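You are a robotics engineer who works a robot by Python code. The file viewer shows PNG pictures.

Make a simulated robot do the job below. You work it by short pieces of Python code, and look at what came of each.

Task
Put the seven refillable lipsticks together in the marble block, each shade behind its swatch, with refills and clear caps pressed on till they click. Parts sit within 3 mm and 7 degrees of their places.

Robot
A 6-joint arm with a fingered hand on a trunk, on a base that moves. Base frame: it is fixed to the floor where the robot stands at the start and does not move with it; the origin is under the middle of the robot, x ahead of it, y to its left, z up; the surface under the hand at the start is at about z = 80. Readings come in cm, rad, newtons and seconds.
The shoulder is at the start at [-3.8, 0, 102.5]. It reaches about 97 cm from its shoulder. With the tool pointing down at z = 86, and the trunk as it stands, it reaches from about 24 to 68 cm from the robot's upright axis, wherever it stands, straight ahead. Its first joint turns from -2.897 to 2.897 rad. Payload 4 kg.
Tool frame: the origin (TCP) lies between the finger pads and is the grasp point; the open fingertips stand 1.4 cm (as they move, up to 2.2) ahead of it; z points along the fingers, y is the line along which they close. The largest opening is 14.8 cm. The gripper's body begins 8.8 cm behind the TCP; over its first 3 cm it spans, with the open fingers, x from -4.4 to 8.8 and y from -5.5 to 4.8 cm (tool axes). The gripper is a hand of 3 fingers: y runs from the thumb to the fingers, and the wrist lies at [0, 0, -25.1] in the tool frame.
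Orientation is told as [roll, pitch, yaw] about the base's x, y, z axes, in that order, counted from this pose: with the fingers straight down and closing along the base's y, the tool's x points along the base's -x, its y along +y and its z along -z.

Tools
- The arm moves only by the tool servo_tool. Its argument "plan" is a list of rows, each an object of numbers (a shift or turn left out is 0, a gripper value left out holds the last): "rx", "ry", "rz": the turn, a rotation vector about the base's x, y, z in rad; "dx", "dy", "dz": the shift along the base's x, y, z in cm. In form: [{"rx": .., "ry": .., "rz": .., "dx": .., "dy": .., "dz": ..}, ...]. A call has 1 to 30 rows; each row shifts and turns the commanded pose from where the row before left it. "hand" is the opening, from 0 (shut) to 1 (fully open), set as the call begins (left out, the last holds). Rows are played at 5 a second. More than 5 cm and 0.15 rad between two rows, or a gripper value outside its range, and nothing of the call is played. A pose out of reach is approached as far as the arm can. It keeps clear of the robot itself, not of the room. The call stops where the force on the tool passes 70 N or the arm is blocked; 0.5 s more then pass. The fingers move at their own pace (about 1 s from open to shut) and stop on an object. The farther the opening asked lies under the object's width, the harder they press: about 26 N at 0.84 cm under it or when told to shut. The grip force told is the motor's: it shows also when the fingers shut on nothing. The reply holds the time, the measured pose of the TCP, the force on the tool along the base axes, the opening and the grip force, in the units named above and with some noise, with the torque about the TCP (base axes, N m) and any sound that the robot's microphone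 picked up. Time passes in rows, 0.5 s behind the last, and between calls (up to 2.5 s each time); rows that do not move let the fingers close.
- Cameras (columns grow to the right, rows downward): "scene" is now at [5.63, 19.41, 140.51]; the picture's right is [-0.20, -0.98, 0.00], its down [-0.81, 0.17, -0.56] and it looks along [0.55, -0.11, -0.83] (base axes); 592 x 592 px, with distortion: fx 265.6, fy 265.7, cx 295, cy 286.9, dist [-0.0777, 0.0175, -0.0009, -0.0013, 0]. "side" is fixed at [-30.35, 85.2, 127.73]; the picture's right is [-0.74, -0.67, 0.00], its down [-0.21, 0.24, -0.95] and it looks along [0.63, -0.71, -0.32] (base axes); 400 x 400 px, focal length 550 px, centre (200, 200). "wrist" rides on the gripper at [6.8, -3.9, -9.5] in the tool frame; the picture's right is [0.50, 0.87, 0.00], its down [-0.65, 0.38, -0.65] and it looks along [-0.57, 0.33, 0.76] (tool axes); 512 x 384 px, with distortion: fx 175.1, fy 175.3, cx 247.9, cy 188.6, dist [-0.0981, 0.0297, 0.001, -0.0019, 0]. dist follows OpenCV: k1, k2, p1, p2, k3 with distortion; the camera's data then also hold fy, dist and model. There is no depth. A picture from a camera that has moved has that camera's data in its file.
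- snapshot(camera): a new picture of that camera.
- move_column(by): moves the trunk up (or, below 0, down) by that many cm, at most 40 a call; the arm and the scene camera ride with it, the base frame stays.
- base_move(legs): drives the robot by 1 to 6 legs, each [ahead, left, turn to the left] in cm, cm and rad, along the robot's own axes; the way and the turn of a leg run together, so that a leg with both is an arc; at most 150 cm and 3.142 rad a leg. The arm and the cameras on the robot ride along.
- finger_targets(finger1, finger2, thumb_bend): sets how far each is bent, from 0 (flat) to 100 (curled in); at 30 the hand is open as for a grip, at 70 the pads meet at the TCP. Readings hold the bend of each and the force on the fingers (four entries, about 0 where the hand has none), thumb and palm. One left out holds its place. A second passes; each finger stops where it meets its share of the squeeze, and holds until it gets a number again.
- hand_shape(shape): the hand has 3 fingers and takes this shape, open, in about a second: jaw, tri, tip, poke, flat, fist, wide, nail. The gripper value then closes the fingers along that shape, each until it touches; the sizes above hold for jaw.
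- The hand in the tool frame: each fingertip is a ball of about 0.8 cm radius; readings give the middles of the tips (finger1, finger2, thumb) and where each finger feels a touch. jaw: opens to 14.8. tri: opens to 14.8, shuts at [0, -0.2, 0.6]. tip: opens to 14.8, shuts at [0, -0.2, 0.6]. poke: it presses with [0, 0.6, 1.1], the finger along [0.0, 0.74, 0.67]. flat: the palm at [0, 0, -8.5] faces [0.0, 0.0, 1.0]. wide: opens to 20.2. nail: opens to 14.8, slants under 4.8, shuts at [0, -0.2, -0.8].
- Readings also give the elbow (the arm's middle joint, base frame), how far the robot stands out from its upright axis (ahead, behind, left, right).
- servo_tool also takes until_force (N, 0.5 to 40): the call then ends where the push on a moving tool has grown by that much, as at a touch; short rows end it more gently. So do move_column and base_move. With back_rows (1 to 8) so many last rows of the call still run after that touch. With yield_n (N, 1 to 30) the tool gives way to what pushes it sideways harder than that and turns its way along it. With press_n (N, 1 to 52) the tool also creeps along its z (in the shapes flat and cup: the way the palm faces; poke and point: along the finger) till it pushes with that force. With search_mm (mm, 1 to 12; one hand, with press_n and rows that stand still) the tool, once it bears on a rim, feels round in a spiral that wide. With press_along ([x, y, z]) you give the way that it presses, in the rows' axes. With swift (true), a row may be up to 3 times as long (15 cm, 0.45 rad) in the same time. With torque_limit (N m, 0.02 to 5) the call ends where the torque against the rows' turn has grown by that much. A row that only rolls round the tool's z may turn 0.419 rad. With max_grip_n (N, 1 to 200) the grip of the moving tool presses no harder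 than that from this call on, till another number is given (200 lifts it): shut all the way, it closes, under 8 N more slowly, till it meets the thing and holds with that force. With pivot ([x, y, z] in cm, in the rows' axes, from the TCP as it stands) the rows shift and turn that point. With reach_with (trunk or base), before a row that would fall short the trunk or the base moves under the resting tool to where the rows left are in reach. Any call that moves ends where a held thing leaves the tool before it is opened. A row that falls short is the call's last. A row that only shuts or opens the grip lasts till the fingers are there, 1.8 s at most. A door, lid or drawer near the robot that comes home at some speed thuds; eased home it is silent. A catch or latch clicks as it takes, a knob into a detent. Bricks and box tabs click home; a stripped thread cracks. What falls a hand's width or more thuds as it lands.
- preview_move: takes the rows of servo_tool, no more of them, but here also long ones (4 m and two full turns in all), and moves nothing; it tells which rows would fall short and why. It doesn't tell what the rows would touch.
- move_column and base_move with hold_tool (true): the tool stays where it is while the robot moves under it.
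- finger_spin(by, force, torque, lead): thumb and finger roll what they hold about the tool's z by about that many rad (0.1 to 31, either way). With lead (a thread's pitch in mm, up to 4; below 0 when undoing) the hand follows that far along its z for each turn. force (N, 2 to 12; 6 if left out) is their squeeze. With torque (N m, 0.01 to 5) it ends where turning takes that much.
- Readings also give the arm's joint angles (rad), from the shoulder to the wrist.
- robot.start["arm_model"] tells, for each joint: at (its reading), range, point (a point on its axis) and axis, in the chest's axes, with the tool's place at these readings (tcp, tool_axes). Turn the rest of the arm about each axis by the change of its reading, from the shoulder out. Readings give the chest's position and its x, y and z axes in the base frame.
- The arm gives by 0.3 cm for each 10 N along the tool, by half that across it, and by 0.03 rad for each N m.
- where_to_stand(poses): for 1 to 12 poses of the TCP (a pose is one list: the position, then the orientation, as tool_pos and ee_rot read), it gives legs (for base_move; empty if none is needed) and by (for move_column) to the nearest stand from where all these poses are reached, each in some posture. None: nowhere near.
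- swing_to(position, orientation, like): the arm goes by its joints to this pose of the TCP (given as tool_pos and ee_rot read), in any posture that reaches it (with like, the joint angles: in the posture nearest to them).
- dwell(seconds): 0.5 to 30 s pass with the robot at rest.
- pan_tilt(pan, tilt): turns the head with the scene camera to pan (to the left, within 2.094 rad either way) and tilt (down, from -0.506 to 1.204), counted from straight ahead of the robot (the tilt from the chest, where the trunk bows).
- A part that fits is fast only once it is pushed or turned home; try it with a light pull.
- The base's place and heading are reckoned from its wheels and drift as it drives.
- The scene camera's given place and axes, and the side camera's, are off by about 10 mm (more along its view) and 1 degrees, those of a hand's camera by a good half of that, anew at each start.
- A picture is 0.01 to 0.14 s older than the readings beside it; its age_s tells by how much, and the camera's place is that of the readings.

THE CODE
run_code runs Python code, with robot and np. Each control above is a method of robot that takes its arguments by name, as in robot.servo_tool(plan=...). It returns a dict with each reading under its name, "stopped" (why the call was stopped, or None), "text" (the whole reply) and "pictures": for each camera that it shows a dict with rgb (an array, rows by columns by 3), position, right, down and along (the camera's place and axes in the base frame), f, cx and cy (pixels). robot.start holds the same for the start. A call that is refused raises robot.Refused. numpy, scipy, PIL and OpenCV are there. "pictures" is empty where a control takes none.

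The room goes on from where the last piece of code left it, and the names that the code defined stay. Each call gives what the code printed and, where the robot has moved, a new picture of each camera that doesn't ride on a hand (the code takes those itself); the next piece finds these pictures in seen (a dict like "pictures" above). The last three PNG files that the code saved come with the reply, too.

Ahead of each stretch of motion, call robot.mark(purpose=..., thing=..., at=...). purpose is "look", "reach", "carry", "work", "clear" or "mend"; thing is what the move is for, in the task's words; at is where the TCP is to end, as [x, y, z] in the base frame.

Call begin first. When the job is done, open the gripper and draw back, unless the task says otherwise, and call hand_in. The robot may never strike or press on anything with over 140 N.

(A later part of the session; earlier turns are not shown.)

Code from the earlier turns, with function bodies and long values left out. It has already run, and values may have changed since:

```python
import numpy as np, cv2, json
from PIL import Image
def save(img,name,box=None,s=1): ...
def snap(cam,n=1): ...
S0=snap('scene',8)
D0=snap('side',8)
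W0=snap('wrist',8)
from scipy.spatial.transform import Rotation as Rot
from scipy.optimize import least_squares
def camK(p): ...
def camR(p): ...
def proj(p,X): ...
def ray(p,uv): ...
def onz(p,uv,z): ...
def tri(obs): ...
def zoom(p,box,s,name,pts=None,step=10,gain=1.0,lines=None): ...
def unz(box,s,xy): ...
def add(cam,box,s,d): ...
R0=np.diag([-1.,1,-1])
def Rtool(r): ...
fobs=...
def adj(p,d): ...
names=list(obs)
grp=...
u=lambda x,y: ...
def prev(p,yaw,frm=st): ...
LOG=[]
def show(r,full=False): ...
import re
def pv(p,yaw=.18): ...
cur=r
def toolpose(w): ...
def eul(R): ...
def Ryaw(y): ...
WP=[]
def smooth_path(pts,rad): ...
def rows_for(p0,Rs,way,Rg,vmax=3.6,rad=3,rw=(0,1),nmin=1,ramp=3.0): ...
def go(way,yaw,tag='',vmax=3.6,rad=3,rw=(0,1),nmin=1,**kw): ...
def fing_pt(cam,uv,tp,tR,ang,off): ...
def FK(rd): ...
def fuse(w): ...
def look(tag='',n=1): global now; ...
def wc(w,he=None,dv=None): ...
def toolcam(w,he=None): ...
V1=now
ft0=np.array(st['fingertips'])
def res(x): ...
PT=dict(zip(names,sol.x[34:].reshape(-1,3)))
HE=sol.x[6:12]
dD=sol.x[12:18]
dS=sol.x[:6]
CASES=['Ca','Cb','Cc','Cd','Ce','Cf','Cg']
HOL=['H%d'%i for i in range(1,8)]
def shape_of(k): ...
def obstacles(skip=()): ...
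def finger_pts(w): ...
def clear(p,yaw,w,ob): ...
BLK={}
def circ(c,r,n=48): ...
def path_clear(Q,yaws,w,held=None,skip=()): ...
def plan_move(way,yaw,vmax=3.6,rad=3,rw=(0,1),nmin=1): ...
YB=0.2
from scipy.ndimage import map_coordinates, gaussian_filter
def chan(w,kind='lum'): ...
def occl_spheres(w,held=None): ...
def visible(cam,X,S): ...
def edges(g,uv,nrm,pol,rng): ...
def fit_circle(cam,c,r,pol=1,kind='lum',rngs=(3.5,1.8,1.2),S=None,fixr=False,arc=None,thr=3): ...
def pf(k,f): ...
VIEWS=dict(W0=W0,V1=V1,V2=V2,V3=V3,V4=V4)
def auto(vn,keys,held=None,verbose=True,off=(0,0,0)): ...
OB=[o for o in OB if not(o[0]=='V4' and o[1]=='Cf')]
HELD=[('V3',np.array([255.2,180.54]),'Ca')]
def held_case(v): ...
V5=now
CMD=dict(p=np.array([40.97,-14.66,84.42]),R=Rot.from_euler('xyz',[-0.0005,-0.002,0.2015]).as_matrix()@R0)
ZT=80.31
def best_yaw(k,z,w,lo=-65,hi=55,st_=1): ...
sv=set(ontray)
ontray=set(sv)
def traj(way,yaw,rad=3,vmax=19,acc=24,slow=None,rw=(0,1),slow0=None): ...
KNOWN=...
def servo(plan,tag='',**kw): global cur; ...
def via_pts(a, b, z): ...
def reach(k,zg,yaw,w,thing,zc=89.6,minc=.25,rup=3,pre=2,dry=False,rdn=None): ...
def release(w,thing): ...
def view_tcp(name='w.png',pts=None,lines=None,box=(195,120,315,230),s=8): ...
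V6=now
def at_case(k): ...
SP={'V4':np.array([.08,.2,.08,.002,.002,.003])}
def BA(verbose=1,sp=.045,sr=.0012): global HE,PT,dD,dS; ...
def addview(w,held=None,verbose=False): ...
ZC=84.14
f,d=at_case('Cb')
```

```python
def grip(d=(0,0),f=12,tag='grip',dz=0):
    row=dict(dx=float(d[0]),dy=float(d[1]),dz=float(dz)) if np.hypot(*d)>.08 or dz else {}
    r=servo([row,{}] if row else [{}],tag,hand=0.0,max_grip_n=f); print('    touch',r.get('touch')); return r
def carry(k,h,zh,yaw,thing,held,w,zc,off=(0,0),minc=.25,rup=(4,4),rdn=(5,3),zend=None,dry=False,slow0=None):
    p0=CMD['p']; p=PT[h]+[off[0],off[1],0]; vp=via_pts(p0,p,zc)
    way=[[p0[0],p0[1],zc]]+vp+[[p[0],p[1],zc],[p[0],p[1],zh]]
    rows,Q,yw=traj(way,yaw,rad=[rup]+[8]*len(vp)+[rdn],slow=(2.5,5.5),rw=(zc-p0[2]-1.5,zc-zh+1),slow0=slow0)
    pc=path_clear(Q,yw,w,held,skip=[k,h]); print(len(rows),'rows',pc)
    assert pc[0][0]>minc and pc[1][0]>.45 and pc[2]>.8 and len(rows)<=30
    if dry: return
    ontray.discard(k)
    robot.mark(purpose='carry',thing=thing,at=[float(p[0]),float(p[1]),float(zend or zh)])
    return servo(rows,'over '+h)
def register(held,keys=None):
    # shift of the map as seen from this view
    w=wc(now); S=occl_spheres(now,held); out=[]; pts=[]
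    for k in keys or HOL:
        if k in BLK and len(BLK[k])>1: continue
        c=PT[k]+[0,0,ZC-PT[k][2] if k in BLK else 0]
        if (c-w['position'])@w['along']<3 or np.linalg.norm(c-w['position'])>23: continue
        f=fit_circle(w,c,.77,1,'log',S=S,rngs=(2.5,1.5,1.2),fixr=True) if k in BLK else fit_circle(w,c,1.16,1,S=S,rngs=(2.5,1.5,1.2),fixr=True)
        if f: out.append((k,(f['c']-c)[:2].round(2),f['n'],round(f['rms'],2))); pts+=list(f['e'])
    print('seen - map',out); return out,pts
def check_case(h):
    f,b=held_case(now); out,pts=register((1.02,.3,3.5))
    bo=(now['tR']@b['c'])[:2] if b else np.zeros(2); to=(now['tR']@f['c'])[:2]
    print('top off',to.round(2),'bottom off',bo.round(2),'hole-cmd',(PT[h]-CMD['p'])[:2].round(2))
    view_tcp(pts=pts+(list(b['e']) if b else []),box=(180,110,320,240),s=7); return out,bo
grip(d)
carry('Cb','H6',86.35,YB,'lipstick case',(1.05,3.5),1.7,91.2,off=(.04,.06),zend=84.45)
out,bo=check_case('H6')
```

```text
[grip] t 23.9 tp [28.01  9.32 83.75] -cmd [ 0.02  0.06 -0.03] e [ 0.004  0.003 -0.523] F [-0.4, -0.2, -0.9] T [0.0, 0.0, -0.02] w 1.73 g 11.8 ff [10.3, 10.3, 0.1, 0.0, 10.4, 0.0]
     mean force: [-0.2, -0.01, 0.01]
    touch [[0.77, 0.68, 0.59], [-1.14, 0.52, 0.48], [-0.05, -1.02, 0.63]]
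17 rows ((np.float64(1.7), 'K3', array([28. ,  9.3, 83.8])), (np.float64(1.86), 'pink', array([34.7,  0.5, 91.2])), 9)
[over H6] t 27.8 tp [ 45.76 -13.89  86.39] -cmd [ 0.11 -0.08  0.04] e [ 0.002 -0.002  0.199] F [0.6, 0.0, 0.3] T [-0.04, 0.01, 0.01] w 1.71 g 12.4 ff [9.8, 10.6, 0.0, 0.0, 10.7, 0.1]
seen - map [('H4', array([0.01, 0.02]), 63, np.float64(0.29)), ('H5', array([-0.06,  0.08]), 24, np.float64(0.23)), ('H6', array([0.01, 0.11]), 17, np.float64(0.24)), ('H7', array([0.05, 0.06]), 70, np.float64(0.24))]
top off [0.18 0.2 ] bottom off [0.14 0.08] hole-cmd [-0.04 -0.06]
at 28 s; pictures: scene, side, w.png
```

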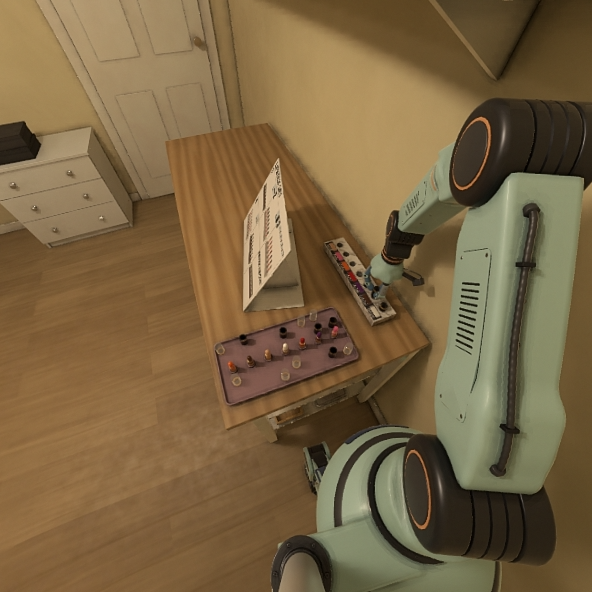

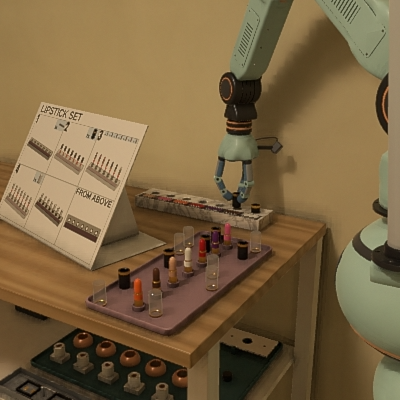

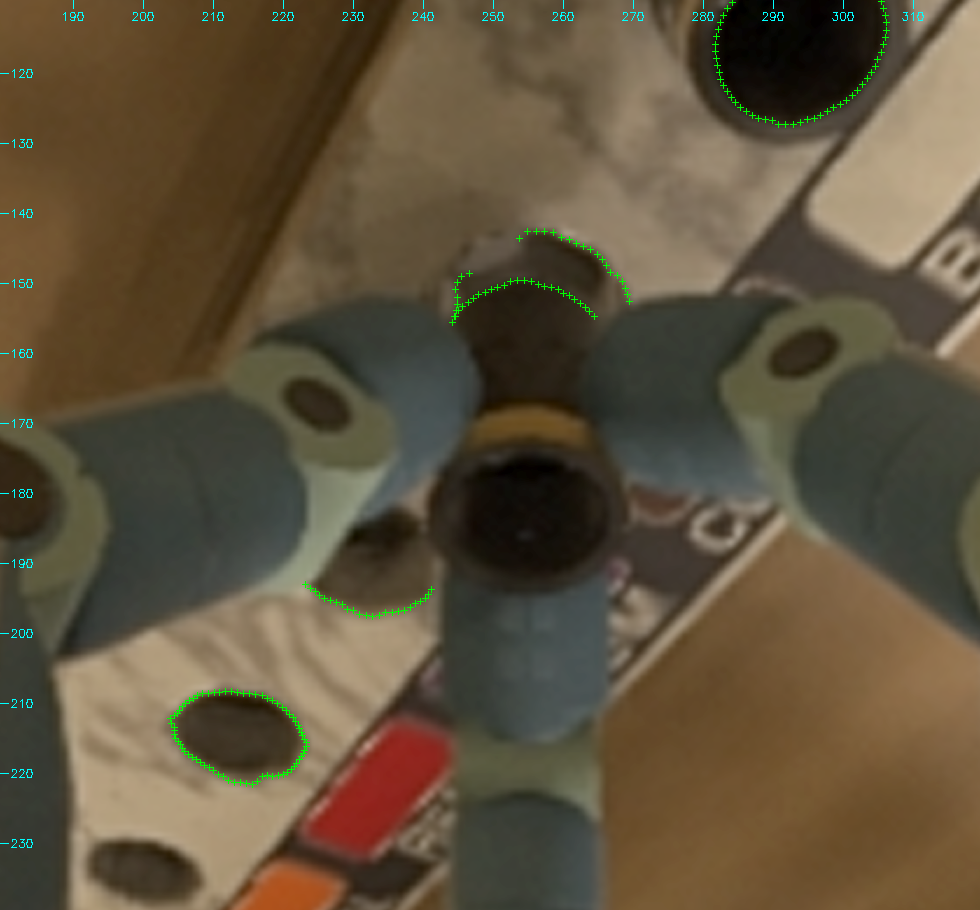

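```python
def relook():
    # settled picture; pose from the camera reading and the commanded pose
    w=look(now['tag']+'*'); pc,_=toolpose(w); print('cam-cmd',(pc-CMD['p']).round(2)); w['tp']=(w['tp']+pc+CMD['p'])/3; return w
def case_corr(h,ztop):
    tc=toolcam(now); f=fit_circle(tc,[0,0,ztop],.78,1,'log',rngs=(4,2,1.5,1.2),fixr=True)
    b=fit_circle(tc,[*f['c'][:2],ztop+3.2],1.0,1,'log',arc=(0,65),fixr=True,rngs=(3,1.5,1.2),thr=1.5)
    out,pts=register((1.02,ztop,ztop+3.2)); good=[(o[1],o[2]) for o in out if o[2]>=40]
    sh=np.average([g[0] for g in good],0,[g[1] for g in good]) if good else np.zeros(2)
    to=(now['tR']@f['c'])[:2]; bo=(now['tR']@b['c'])[:2]; off=.4*to+.6*bo
    d=PT[h][:2]+sh-now['tp'][:2]-off
    print('top off',to.round(2),'bottom off',bo.round(2),'shift',sh.round(2),'corr',d.round(2))
    view_tcp(pts=pts+list(b['e'])+list(f['e']),box=(180,100,320,240),s=7); return d
def insert_case(h,d,zexp):
    rows=[dict(dx=float(d[0]*.7),dy=float(d[1]*.7),dz=-.15),dict(dx=float(d[0]*.3),dy=float(d[1]*.3),dz=-.25)]
    left=CMD['p'][2]-.4-zexp; n=int((left-.3)/.35); rows+=[dict(dz=-(left-.3)/n)]*n+[dict(dz=-.2)]*4
    r=servo(rows,'insert '+h,until_force=4); print('   depth vs expected',round(now['tp'][2]-zexp,2)); return abs(now['tp'][2]-zexp)<.25
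relook(); d=case_corr('H6',.26)
assert np.hypot(*d)<.4
ok=insert_case('H6',d,ZC+.26)
view_tcp('w2.png')
```

```text
cam-cmd [ 0.12 -0.04  0.04]
seen - map [('H4', array([-0.03,  0.06]), 60, np.float64(0.34)), ('H5', array([-0.1 ,  0.12]), 23, np.float64(0.2)), ('H6', array([-0.02,  0.14]), 17, np.float64(0.16)), ('H7', array([0.02, 0.09]), 69, np.float64(0.21))]
top off [0.12 0.21] bottom off [0.14 0.09] shift [-0.    0.08] corr [-0.25 -0.08]
[insert H6] t 30.1 tp [ 45.45 -13.96  84.27] -cmd [ 0.05 -0.07  0.02] e [ 0.001 -0.002  0.2  ] F [1.3, 0.7, 1.3] T [-0.02, -0.01, 0.03] w 1.68 g 12.1 ff [9.5, 10.8, 0.1, 0.1, 11.4, 0.0]
     stopped in row 9: the force on the tool changed by as much as was asked; the commanded pose now lies on the row's line, as far along as the tool got
   depth vs expected -0.13
at 30 s; pictures: scene, side, w.png, w2.png
```

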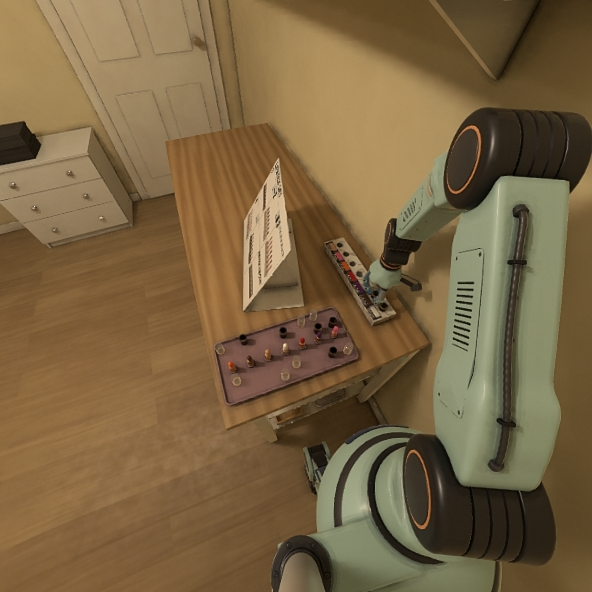

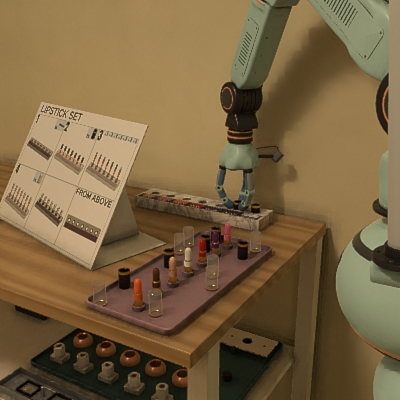

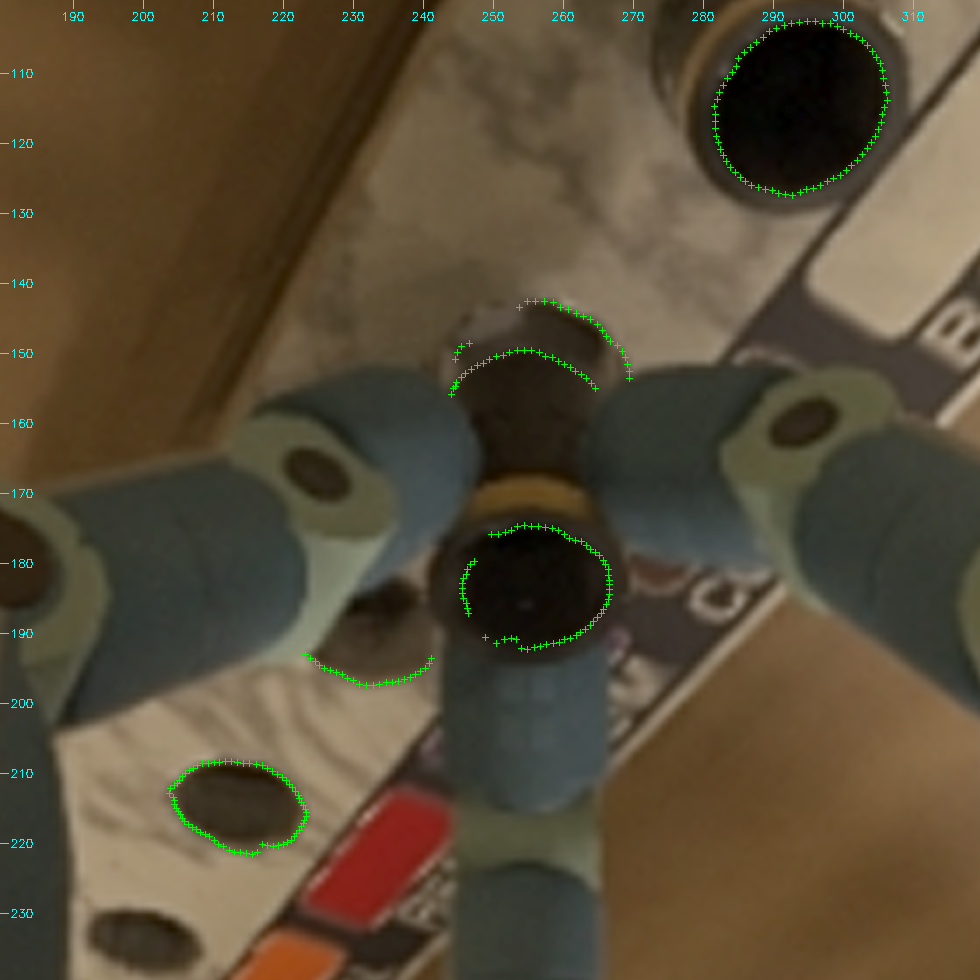

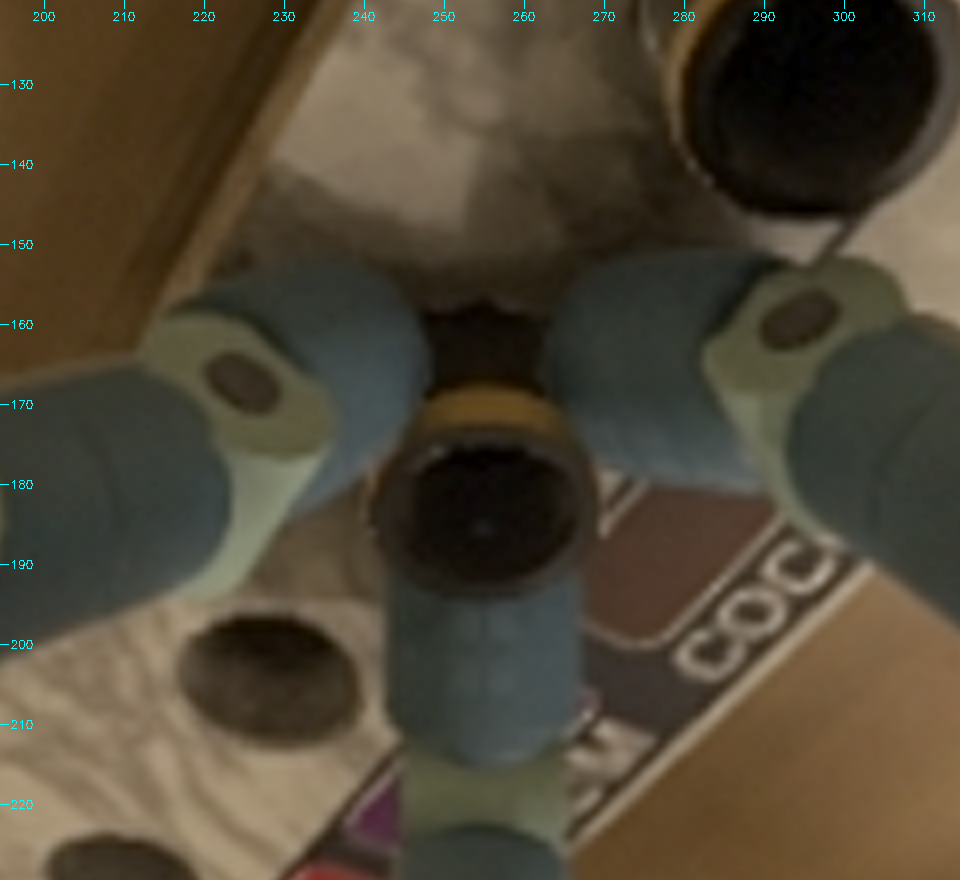

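```python
SEAT={}
def after_case(h):
    release(3.1,'lipstick case'); assert cur['grip_width']>2.6
    BLK[h]=[(1.03,ZC)]; SEAT[h]=now; addview(now)
def fetch_case(k,yaw,prevh,w=3.1,minc=.25):
    sv=BLK.pop(prevh)
    try: reach(k,83.8,yaw,w,'lipstick case',pre=0,minc=minc)
    finally: BLK[prevh]=sv
    addview(now); f,d=at_case(k); view_tcp('w0.png',pts=f['e']); return f,d
after_case('H6')
y,c,_=best_yaw('Cc',83.8,3.1,30,60); print(np.rad2deg(y),c)
f,d=fetch_case('Cc',y,'H6')
assert np.hypot(*d)<.3 and f['n']>50
grip(d); assert 1.5<cur['grip_width']<2.3
carry('Cc','H5',86.35,YB,'lipstick case',(1.05,3.5),1.7,91.2,off=(-.03,.04),zend=84.4)
d=case_corr('H5',.22)
```

```text
[release] t 31.2 tp [ 45.37 -13.94  84.3 ] -cmd [-0.03 -0.05  0.05] e [ 0.002 -0.002  0.199] F [0.2, -0.2, 0.2] T [-0.01, -0.02, -0.02] w 3.12 g 0.1 ff [0.0, 0.0, 0.0, 0.0, 0.0, 0.0]
     mean force: [0.75, 0.07, 0.69]
V8 release [('H4', array([-0.05, -0.03])), ('H6', array([-0.05,  0.07])), ('Cd', array([-0.06,  0.01])), ('Ce', array([ 0.1 , -0.02]))]
47.0 1.077019607366897
16 rows (np.float64(0.47), 'H7', array([ 45.4, -13.9,  84.3])) card 9
[at Cc] t 34.7 tp [30.36  4.17 83.7 ] -cmd [ 0.03  0.15 -0.1 ] e [0.003 0.005 0.821] F [1.4, 0.4, 0.0] T [0.01, 0.0, 0.0] w 3.1 g 0.0 ff [0.0, 0.0, 0.1, 0.1, 0.0, 0.1]
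V9 at Cc [('Cc', array([ 0.03, -0.04])), ('Ce', array([0.11, 0.01])), ('Cf', array([0.07, 0.04]))]
case - tool [-0.004 -0.189] fit 0.789 66
[grip] t 35.6 tp [30.41  3.91 83.81] -cmd [0.09 0.08 0.01] e [0.003 0.005 0.82 ] F [-0.2, -0.6, 1.3] T [0.0, 0.0, -0.01] w 1.24 g 8.9 ff [2.6, 2.0, 0.0, 0.0, 2.6, 0.0]
    touch [[0.94, 0.52, 0.65], [-0.84, 0.6, 0.77], [-0.13, -1.01, 0.62]]
Traceback (most recent call last):
  File "code32", line 15, in <module>
    grip(d); assert 1.5<cur['grip_width']<2.3
                    ^^^^^^^^^^^^^^^^^^^^^^^^^
AssertionError
at 36 s; pictures: scene, side, w0.png
```

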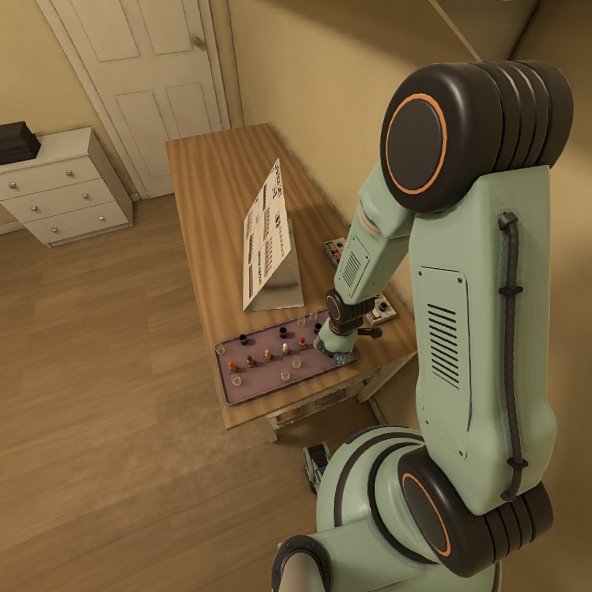

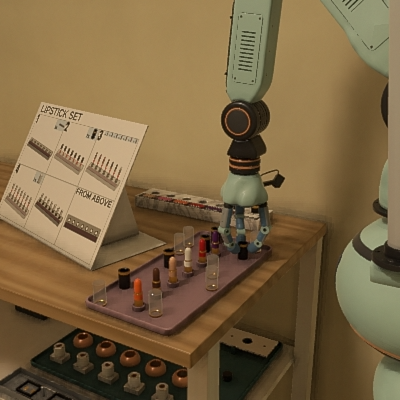

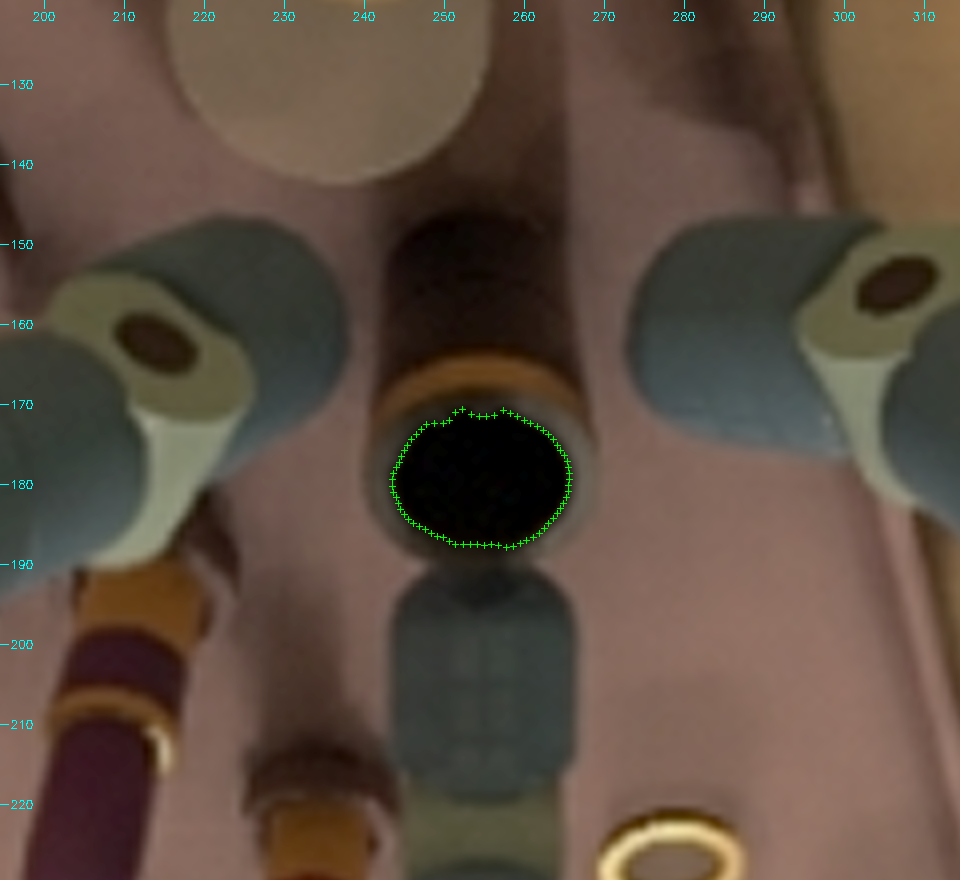

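```python
print(cur['fingertips'],cur['bend'])
a=WP[-1]; relook(); 
im=np.hstack([zoom(a,(215,130,295,220),7,None,gain=1.3),zoom(now,(215,130,295,220),7,None,gain=1.3)]); Image.fromarray(im).save('w.png')
D3=snap('side',2); zoom(D3,(210,200,280,280),12,'d.png',gain=1.3)
```

```text
[[1.5, 0.93, 0.66], [-1.5, 0.83, 0.68], [0.03, -1.6, 0.77]] [64.0, 65.0, 67.0]
cam-cmd [ 0.15  0.2  -0.03]
at 36 s; pictures: w.png, d.png
```

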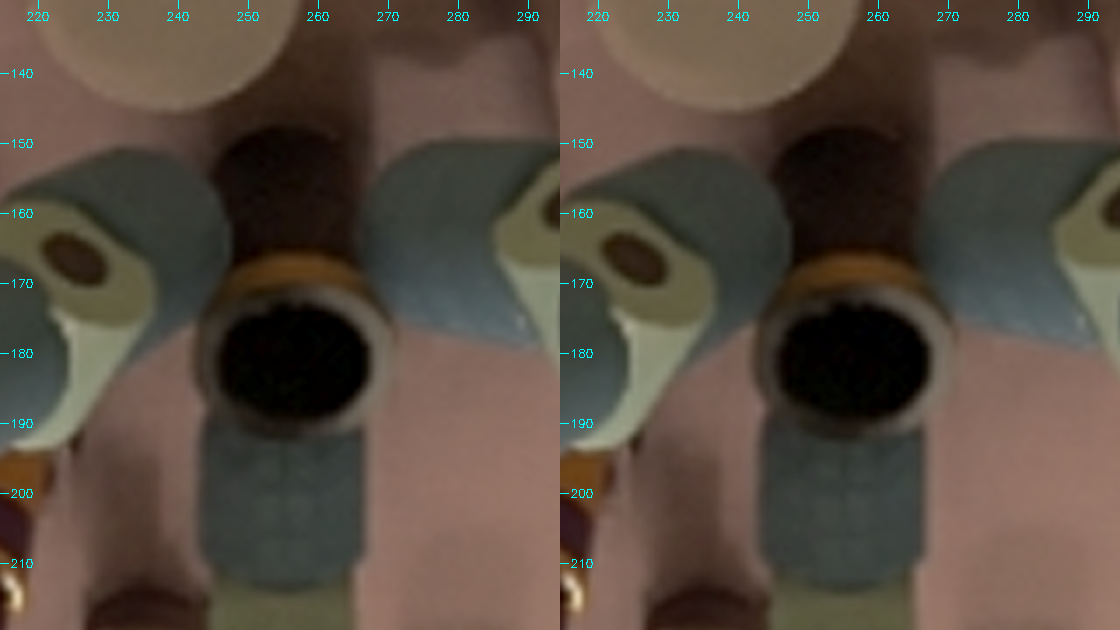

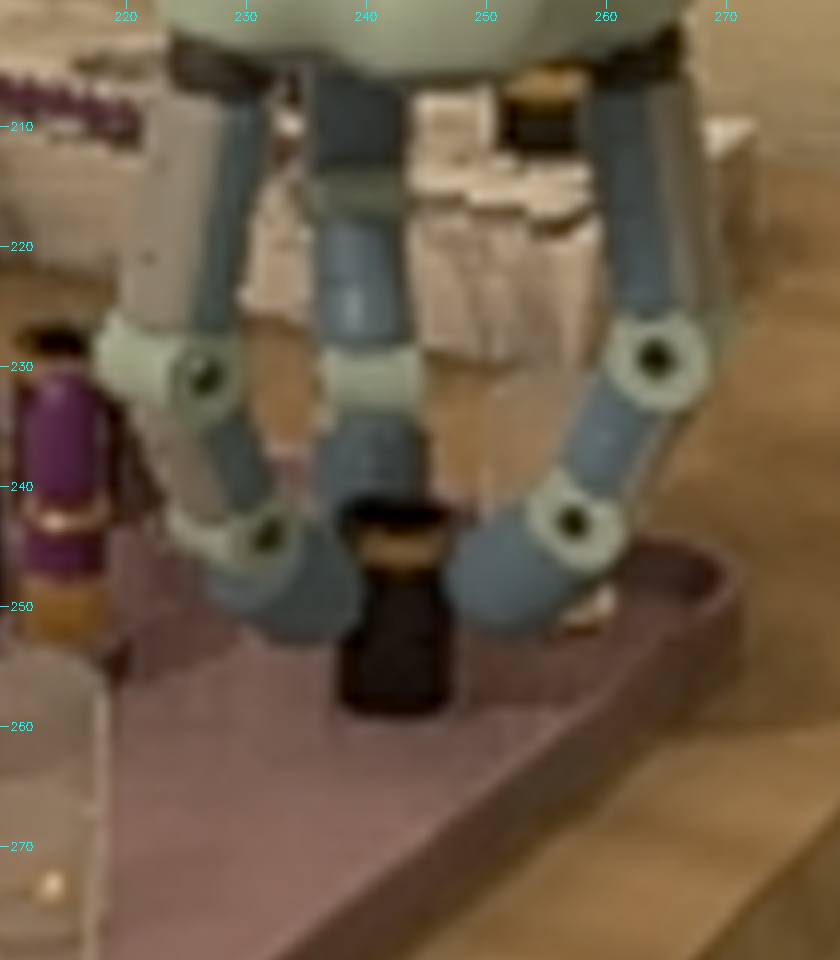

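```python
def grip(d=(0,0),f=12,tag='grip',dz=0):
    row=dict(dx=float(d[0]),dy=float(d[1]),dz=float(dz)) if np.hypot(*d)>.1 or dz else {}
    r=servo([row,{},{}] if row else [{}],tag,hand=0.0,max_grip_n=f); print('    touch',r.get('touch')); 
    assert r.get('touch') is not None and len(r['touch'])==3
    return r
carry('Cc','H5',86.35,YB,'lipstick case',(1.05,3.5),1.7,91.2,off=(-.03,.04),zend=84.4)
d=case_corr('H5',.22)
```

```text
16 rows ((np.float64(0.95), 'K4', array([30.3,  3.8, 83.8])), (np.float64(1.9), 'pink', array([34.2,  0.6, 91.2])), 9)
[over H5] t 39.2 tp [ 50.37 -12.99  86.29] -cmd [ 0.06 -0.07 -0.06] e [0.004 0.001 0.202] F [0.0, 0.5, -0.5] T [0.01, 0.04, 0.02] w 1.75 g 11.9 ff [10.6, 10.3, 0.1, 0.0, 11.0, 0.0]
seen - map [('H3', array([-0.05, -0.03]), 58, np.float64(0.29)), ('H4', array([0.04, 0.01]), 25, np.float64(0.29)), ('H5', array([-0.04,  0.06]), 21, np.float64(0.3)), ('H6', array([-0.05, -0.03]), 63, np.float64(0.2)), ('H7', array([0.01, 0.03]), 61, np.float64(0.25))]
top off [0.03 0.2 ] bottom off [0.   0.08] shift [-0.03 -0.01] corr [-0.07 -0.11]
at 39 s; pictures: scene, side, w.png
```

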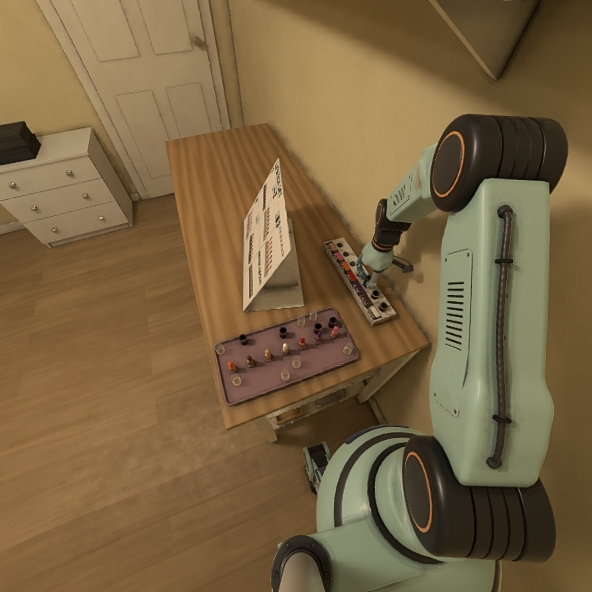

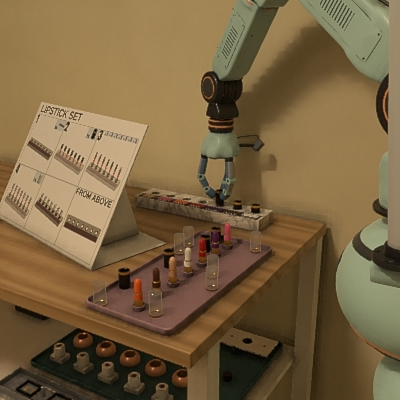

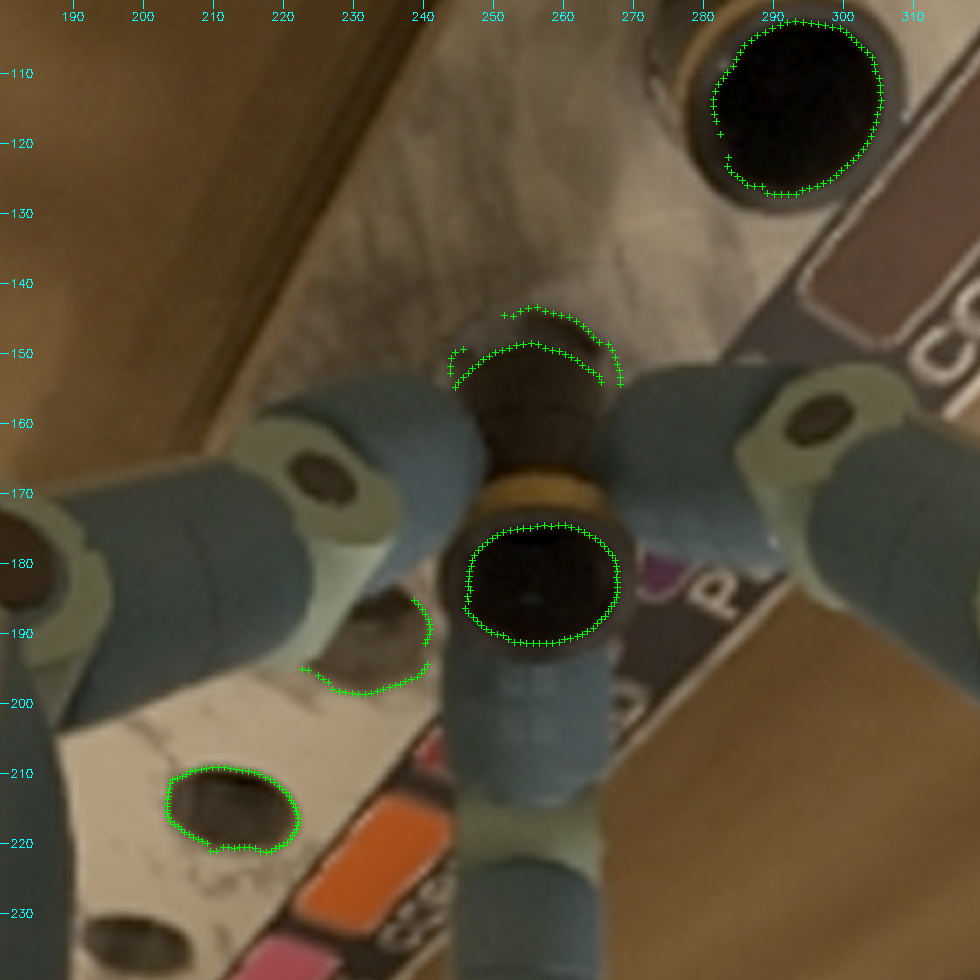

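```python
ok=insert_case('H5',d*.7,ZC+.18); assert ok
after_case('H5'); view_tcp('w0.png')
BA(verbose=0)
for k in ('Ce','Cd','pink','purple','K5','K6','H4','H1'): print(k,PT[k].round(2))
for k,lo,hi in (('Ce',-35,-5),('Cd',50,70)): y,c,_=best_yaw(k,83.8,3.0,lo,hi); print(k,np.rad2deg(y),c)
# check the map of the tight corner in the view from the last grasp
v=VIEWS['V9']; w=wc(v); L=[]
for k in ('Ce','Cd'): L.append(proj(w,circ(PT[k],1.03)))
for k in ('K5','K6'): L+= [proj(w,circ([*PT[k][:2],ZT],1.1))]
for k in ('pink','purple','red'): L+= [proj(w,circ([*PT[k][:2],ZT+2.9],.75))]
zoom(v,(20,120,300,300),4.5,'w.png',gain=1.3,lines=L)
v=VIEWS['V7']; w=wc(v); L=[]
for k in ('Ce','Cd'): L.append(proj(w,circ(PT[k],1.03)))
for k in ('K5','K6'): L+= [proj(w,circ([*PT[k][:2],ZT],1.1))]
for k in ('pink','purple','red','white','nude'): L+= [proj(w,circ([*PT[k][:2],ZT+2.9],.75))]
zoom(v,(150,170,360,300),6,'w2.png',gain=1.3,lines=L)
```

```text
[insert H5] t 41.5 tp [ 50.28 -13.06  84.25] -cmd [ 0.02 -0.06  0.02] e [0.003 0.    0.202] F [1.1, 0.6, 1.4] T [-0.01, 0.0, 0.02] w 1.87 g 12.0 ff [11.3, 11.4, 0.1, 0.0, 10.8, 0.0]
     stopped in row 9: the force on the tool changed by as much as was asked; the commanded pose now lies on the row's line, as far along as the tool got
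   depth vs expected -0.07
[release] t 42.8 tp [ 50.27 -13.06  84.25] -cmd [ 0.01 -0.06  0.02] e [0.003 0.    0.202] F [0.4, 0.6, 1.2] T [-0.01, -0.01, 0.02] w 2.92 g 0.0 ff [0.2, 0.3, 0.1, 0.0, 0.2, 0.0]
     mean force: [0.27, 0.02, 1.27]
V10 release [('H3', array([-0.07, -0.07])), ('H5', array([-0.04,  0.03])), ('H6', array([-0.1 , -0.04])), ('H7', array([0.01, 0.05])), ('Cd', array([-0.06, -0.03])), ('Ce', array([ 0.08, -0.05]))]
rms 0.69 HE [-0.0524 -0.3694 -0.2976  0.0139 -0.0083  0.0034] [0.041  0.0337 0.0343 0.0012 0.0016 0.0012]
Ce [39.37  1.65 83.5 ]
Cd [38.18  6.41 83.51]
pink [35.98  1.98 85.16]
purple [35.02  6.92 85.16]
K5 [42.71  6.65 80.34]
K6 [41.54 10.66 80.34]
H4 [ 55.07 -12.05  82.36]
H1 [69.25 -9.36 82.36]
Ce -20.0 0.6345256083095028
Cd 61.0 0.3155242285655171
at 43 s; pictures: scene, side, w0.png, w.png, w2.png
```

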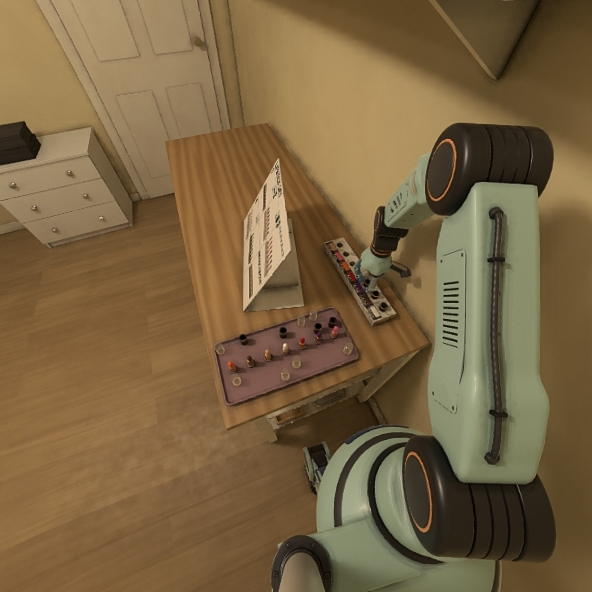

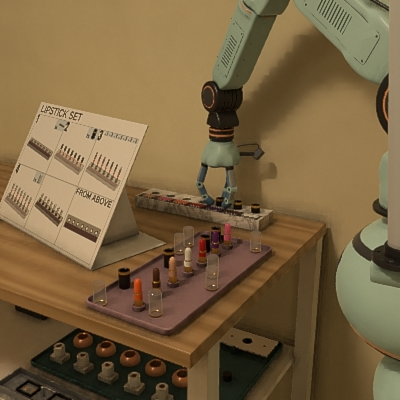

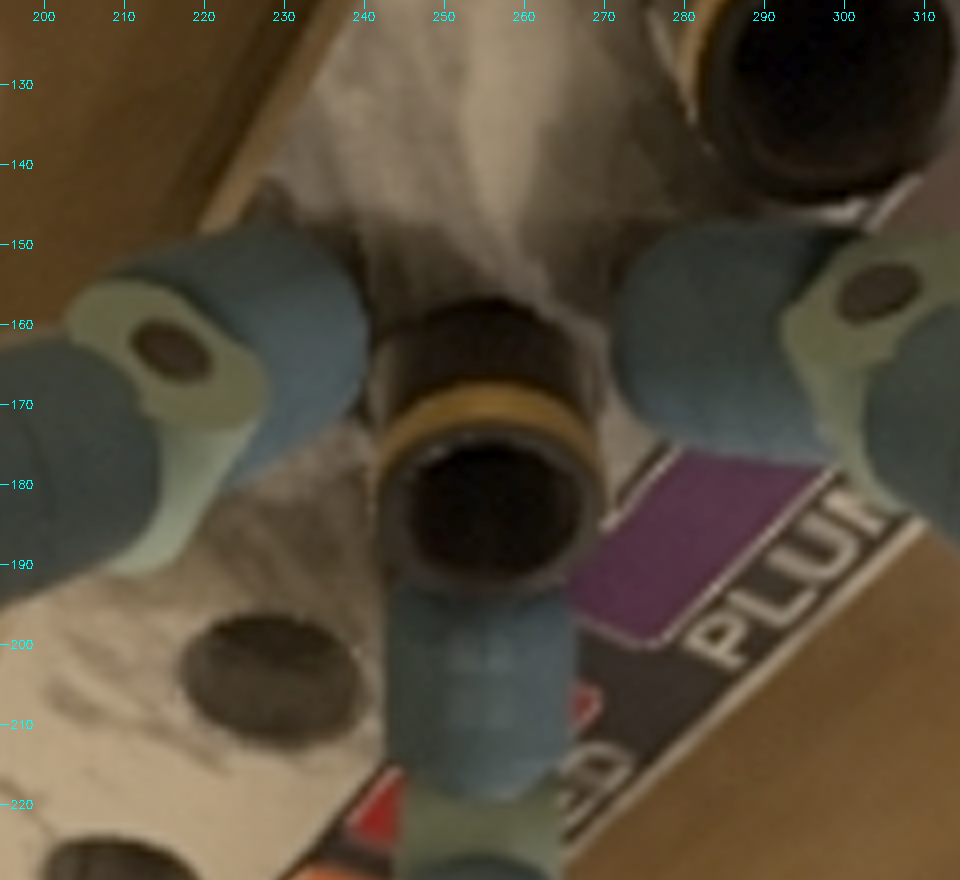

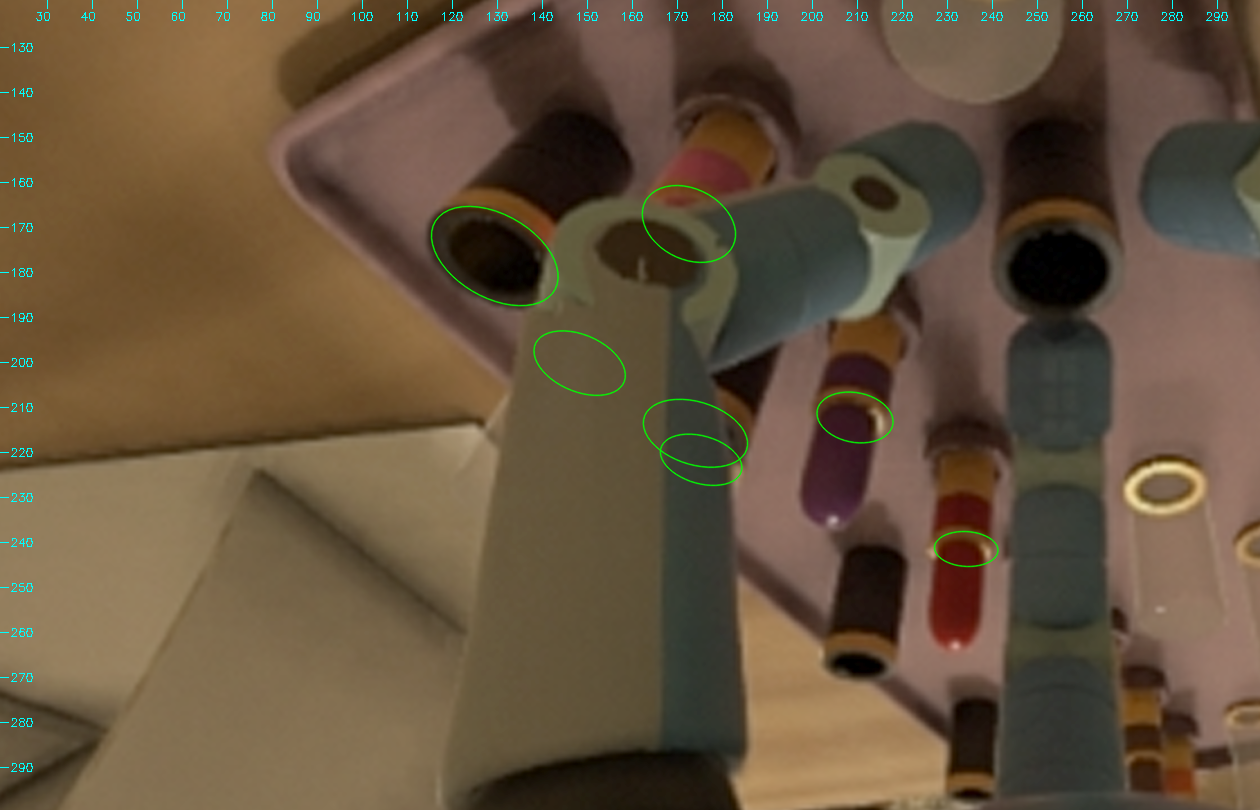

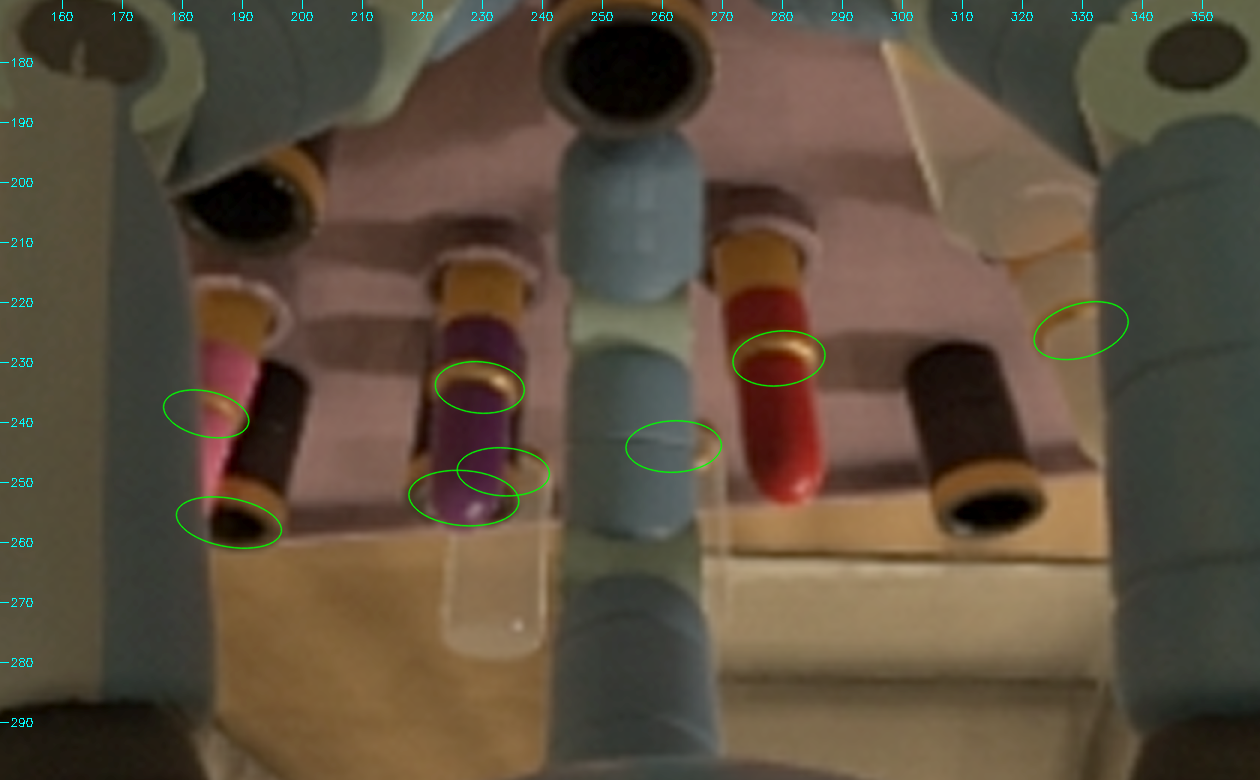

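```python
def reach(k,zg,yaw,w,thing,zc=89.6,minc=.25,rup=3,pre=0,dry=False,rdn=None,slow=(4,6.5),off=(0,0)):
    p0=CMD['p']; p=PT[k]+[off[0],off[1],0]; vp=via_pts(p0,p,zc)
    way=[[p0[0],p0[1],zc]]+vp+[[p[0],p[1],zc],[p[0],p[1],zg]]
    rdn=rdn or (5,min(3,zc-87.4))
    rows,Q,yw=traj(way,yaw,rad=[(rup,4)]+[8]*len(vp)+[rdn],slow=slow,rw=(zc-p0[2],zc-zg+1))
    pc=path_clear(Q,yw,w,None,skip=[k]); print(len(rows),'rows',pc[0],'card',pc[2])
    assert pc[0][0]>minc and pc[2]>.8 and len(rows)+pre<=30
    if dry: return
    robot.mark(purpose='reach',thing=thing,at=[float(p[0]),float(p[1]),float(zg)])
    return servo([{}]*pre+rows,'at '+k,hand=w/14.8)
def fetch_case(k,yaw,prevh,w=3.1,**kw):
    sv=BLK.pop(prevh)
    try: reach(k,83.82,yaw,w,'lipstick case',**kw)
    finally: BLK[prevh]=sv
    addview(now); f,d=at_case(k); view_tcp('w0.png',pts=f['e']); 
    assert np.hypot(*d)<.3 and f['n']>50
    return f,d
f,d=fetch_case('Ce',np.deg2rad(-20),'H5',slow=(5,4.5),off=(0,-.04))
grip(d*.7)
carry('Ce','H4',86.35,YB,'lipstick case',(1.05,3.5),1.7,90.6,off=(-.08,0),zend=84.35)
d=case_corr('H4',.2)
```

```text
17 rows (np.float64(0.52), 'H6', array([ 50.3, -13. ,  84.2])) card 6.9
[at Ce] t 46.6 tp [39.4   1.49 83.92] -cmd [ 0.03 -0.11  0.1 ] e [ 0.006  0.004 -0.351] F [0.4, 0.4, 0.0] T [0.03, -0.02, 0.0] w 3.18 g 0.0 ff [0.0, 0.0, 0.0, 0.0, 0.1, 0.1]
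V11 at Ce [('H5', array([ 0.2 , -0.26])), ('H6', array([ 0.15, -0.27])), ('H7', array([ 0.21, -0.23])), ('Ce', array([ 0.09, -0.05])), ('Cf', array([0.07, 0.01]))]
case - tool [0.058 0.108] fit 0.788 72
[grip] t 48.1 tp [39.38  1.49 83.93] -cmd [ 0.01 -0.12  0.11] e [ 0.006  0.004 -0.351] F [-0.4, -0.1, -0.5] T [0.02, 0.02, 0.04] w 1.96 g 12.6 ff [9.9, 10.0, 0.0, 0.0, 10.0, 0.0]
     mean force: [-0.03, 0.13, 0.04]
    touch [[0.91, 0.5, 0.46], [-0.84, 0.56, 0.48], [-0.02, -1.07, 0.5]]
15 rows ((np.float64(0.69), 'pink', array([39.4,  1.6, 83.8])), (np.float64(1.28), 'pink', array([39.4,  1.6, 84.6])), np.float64(6.9))
[over H4] t 51.5 tp [ 54.96 -12.19  86.48] -cmd [-0.03 -0.14  0.13] e [0.001 0.003 0.197] F [-0.6, 0.2, -0.6] T [-0.02, 0.05, -0.05] w 1.96 g 12.0 ff [9.9, 10.0, 0.0, 0.0, 10.0, 0.0]
seen - map [('H2', array([-0.09,  0.03]), 64, np.float64(0.17)), ('H3', array([ 0.08, -0.01]), 21, np.float64(0.55)), ('H4', array([-0.05,  0.15]), 22, np.float64(0.27)), ('H5', array([-0.09,  0.01]), 68, np.float64(0.17)), ('H6', array([-0.13, -0.  ]), 61, np.float64(0.25))]
top off [-0.08 -0.02] bottom off [-0.06 -0.11] shift [-0.1   0.01] corr [0.08 0.23]
at 52 s; pictures: scene, side, w0.png, w.png
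```

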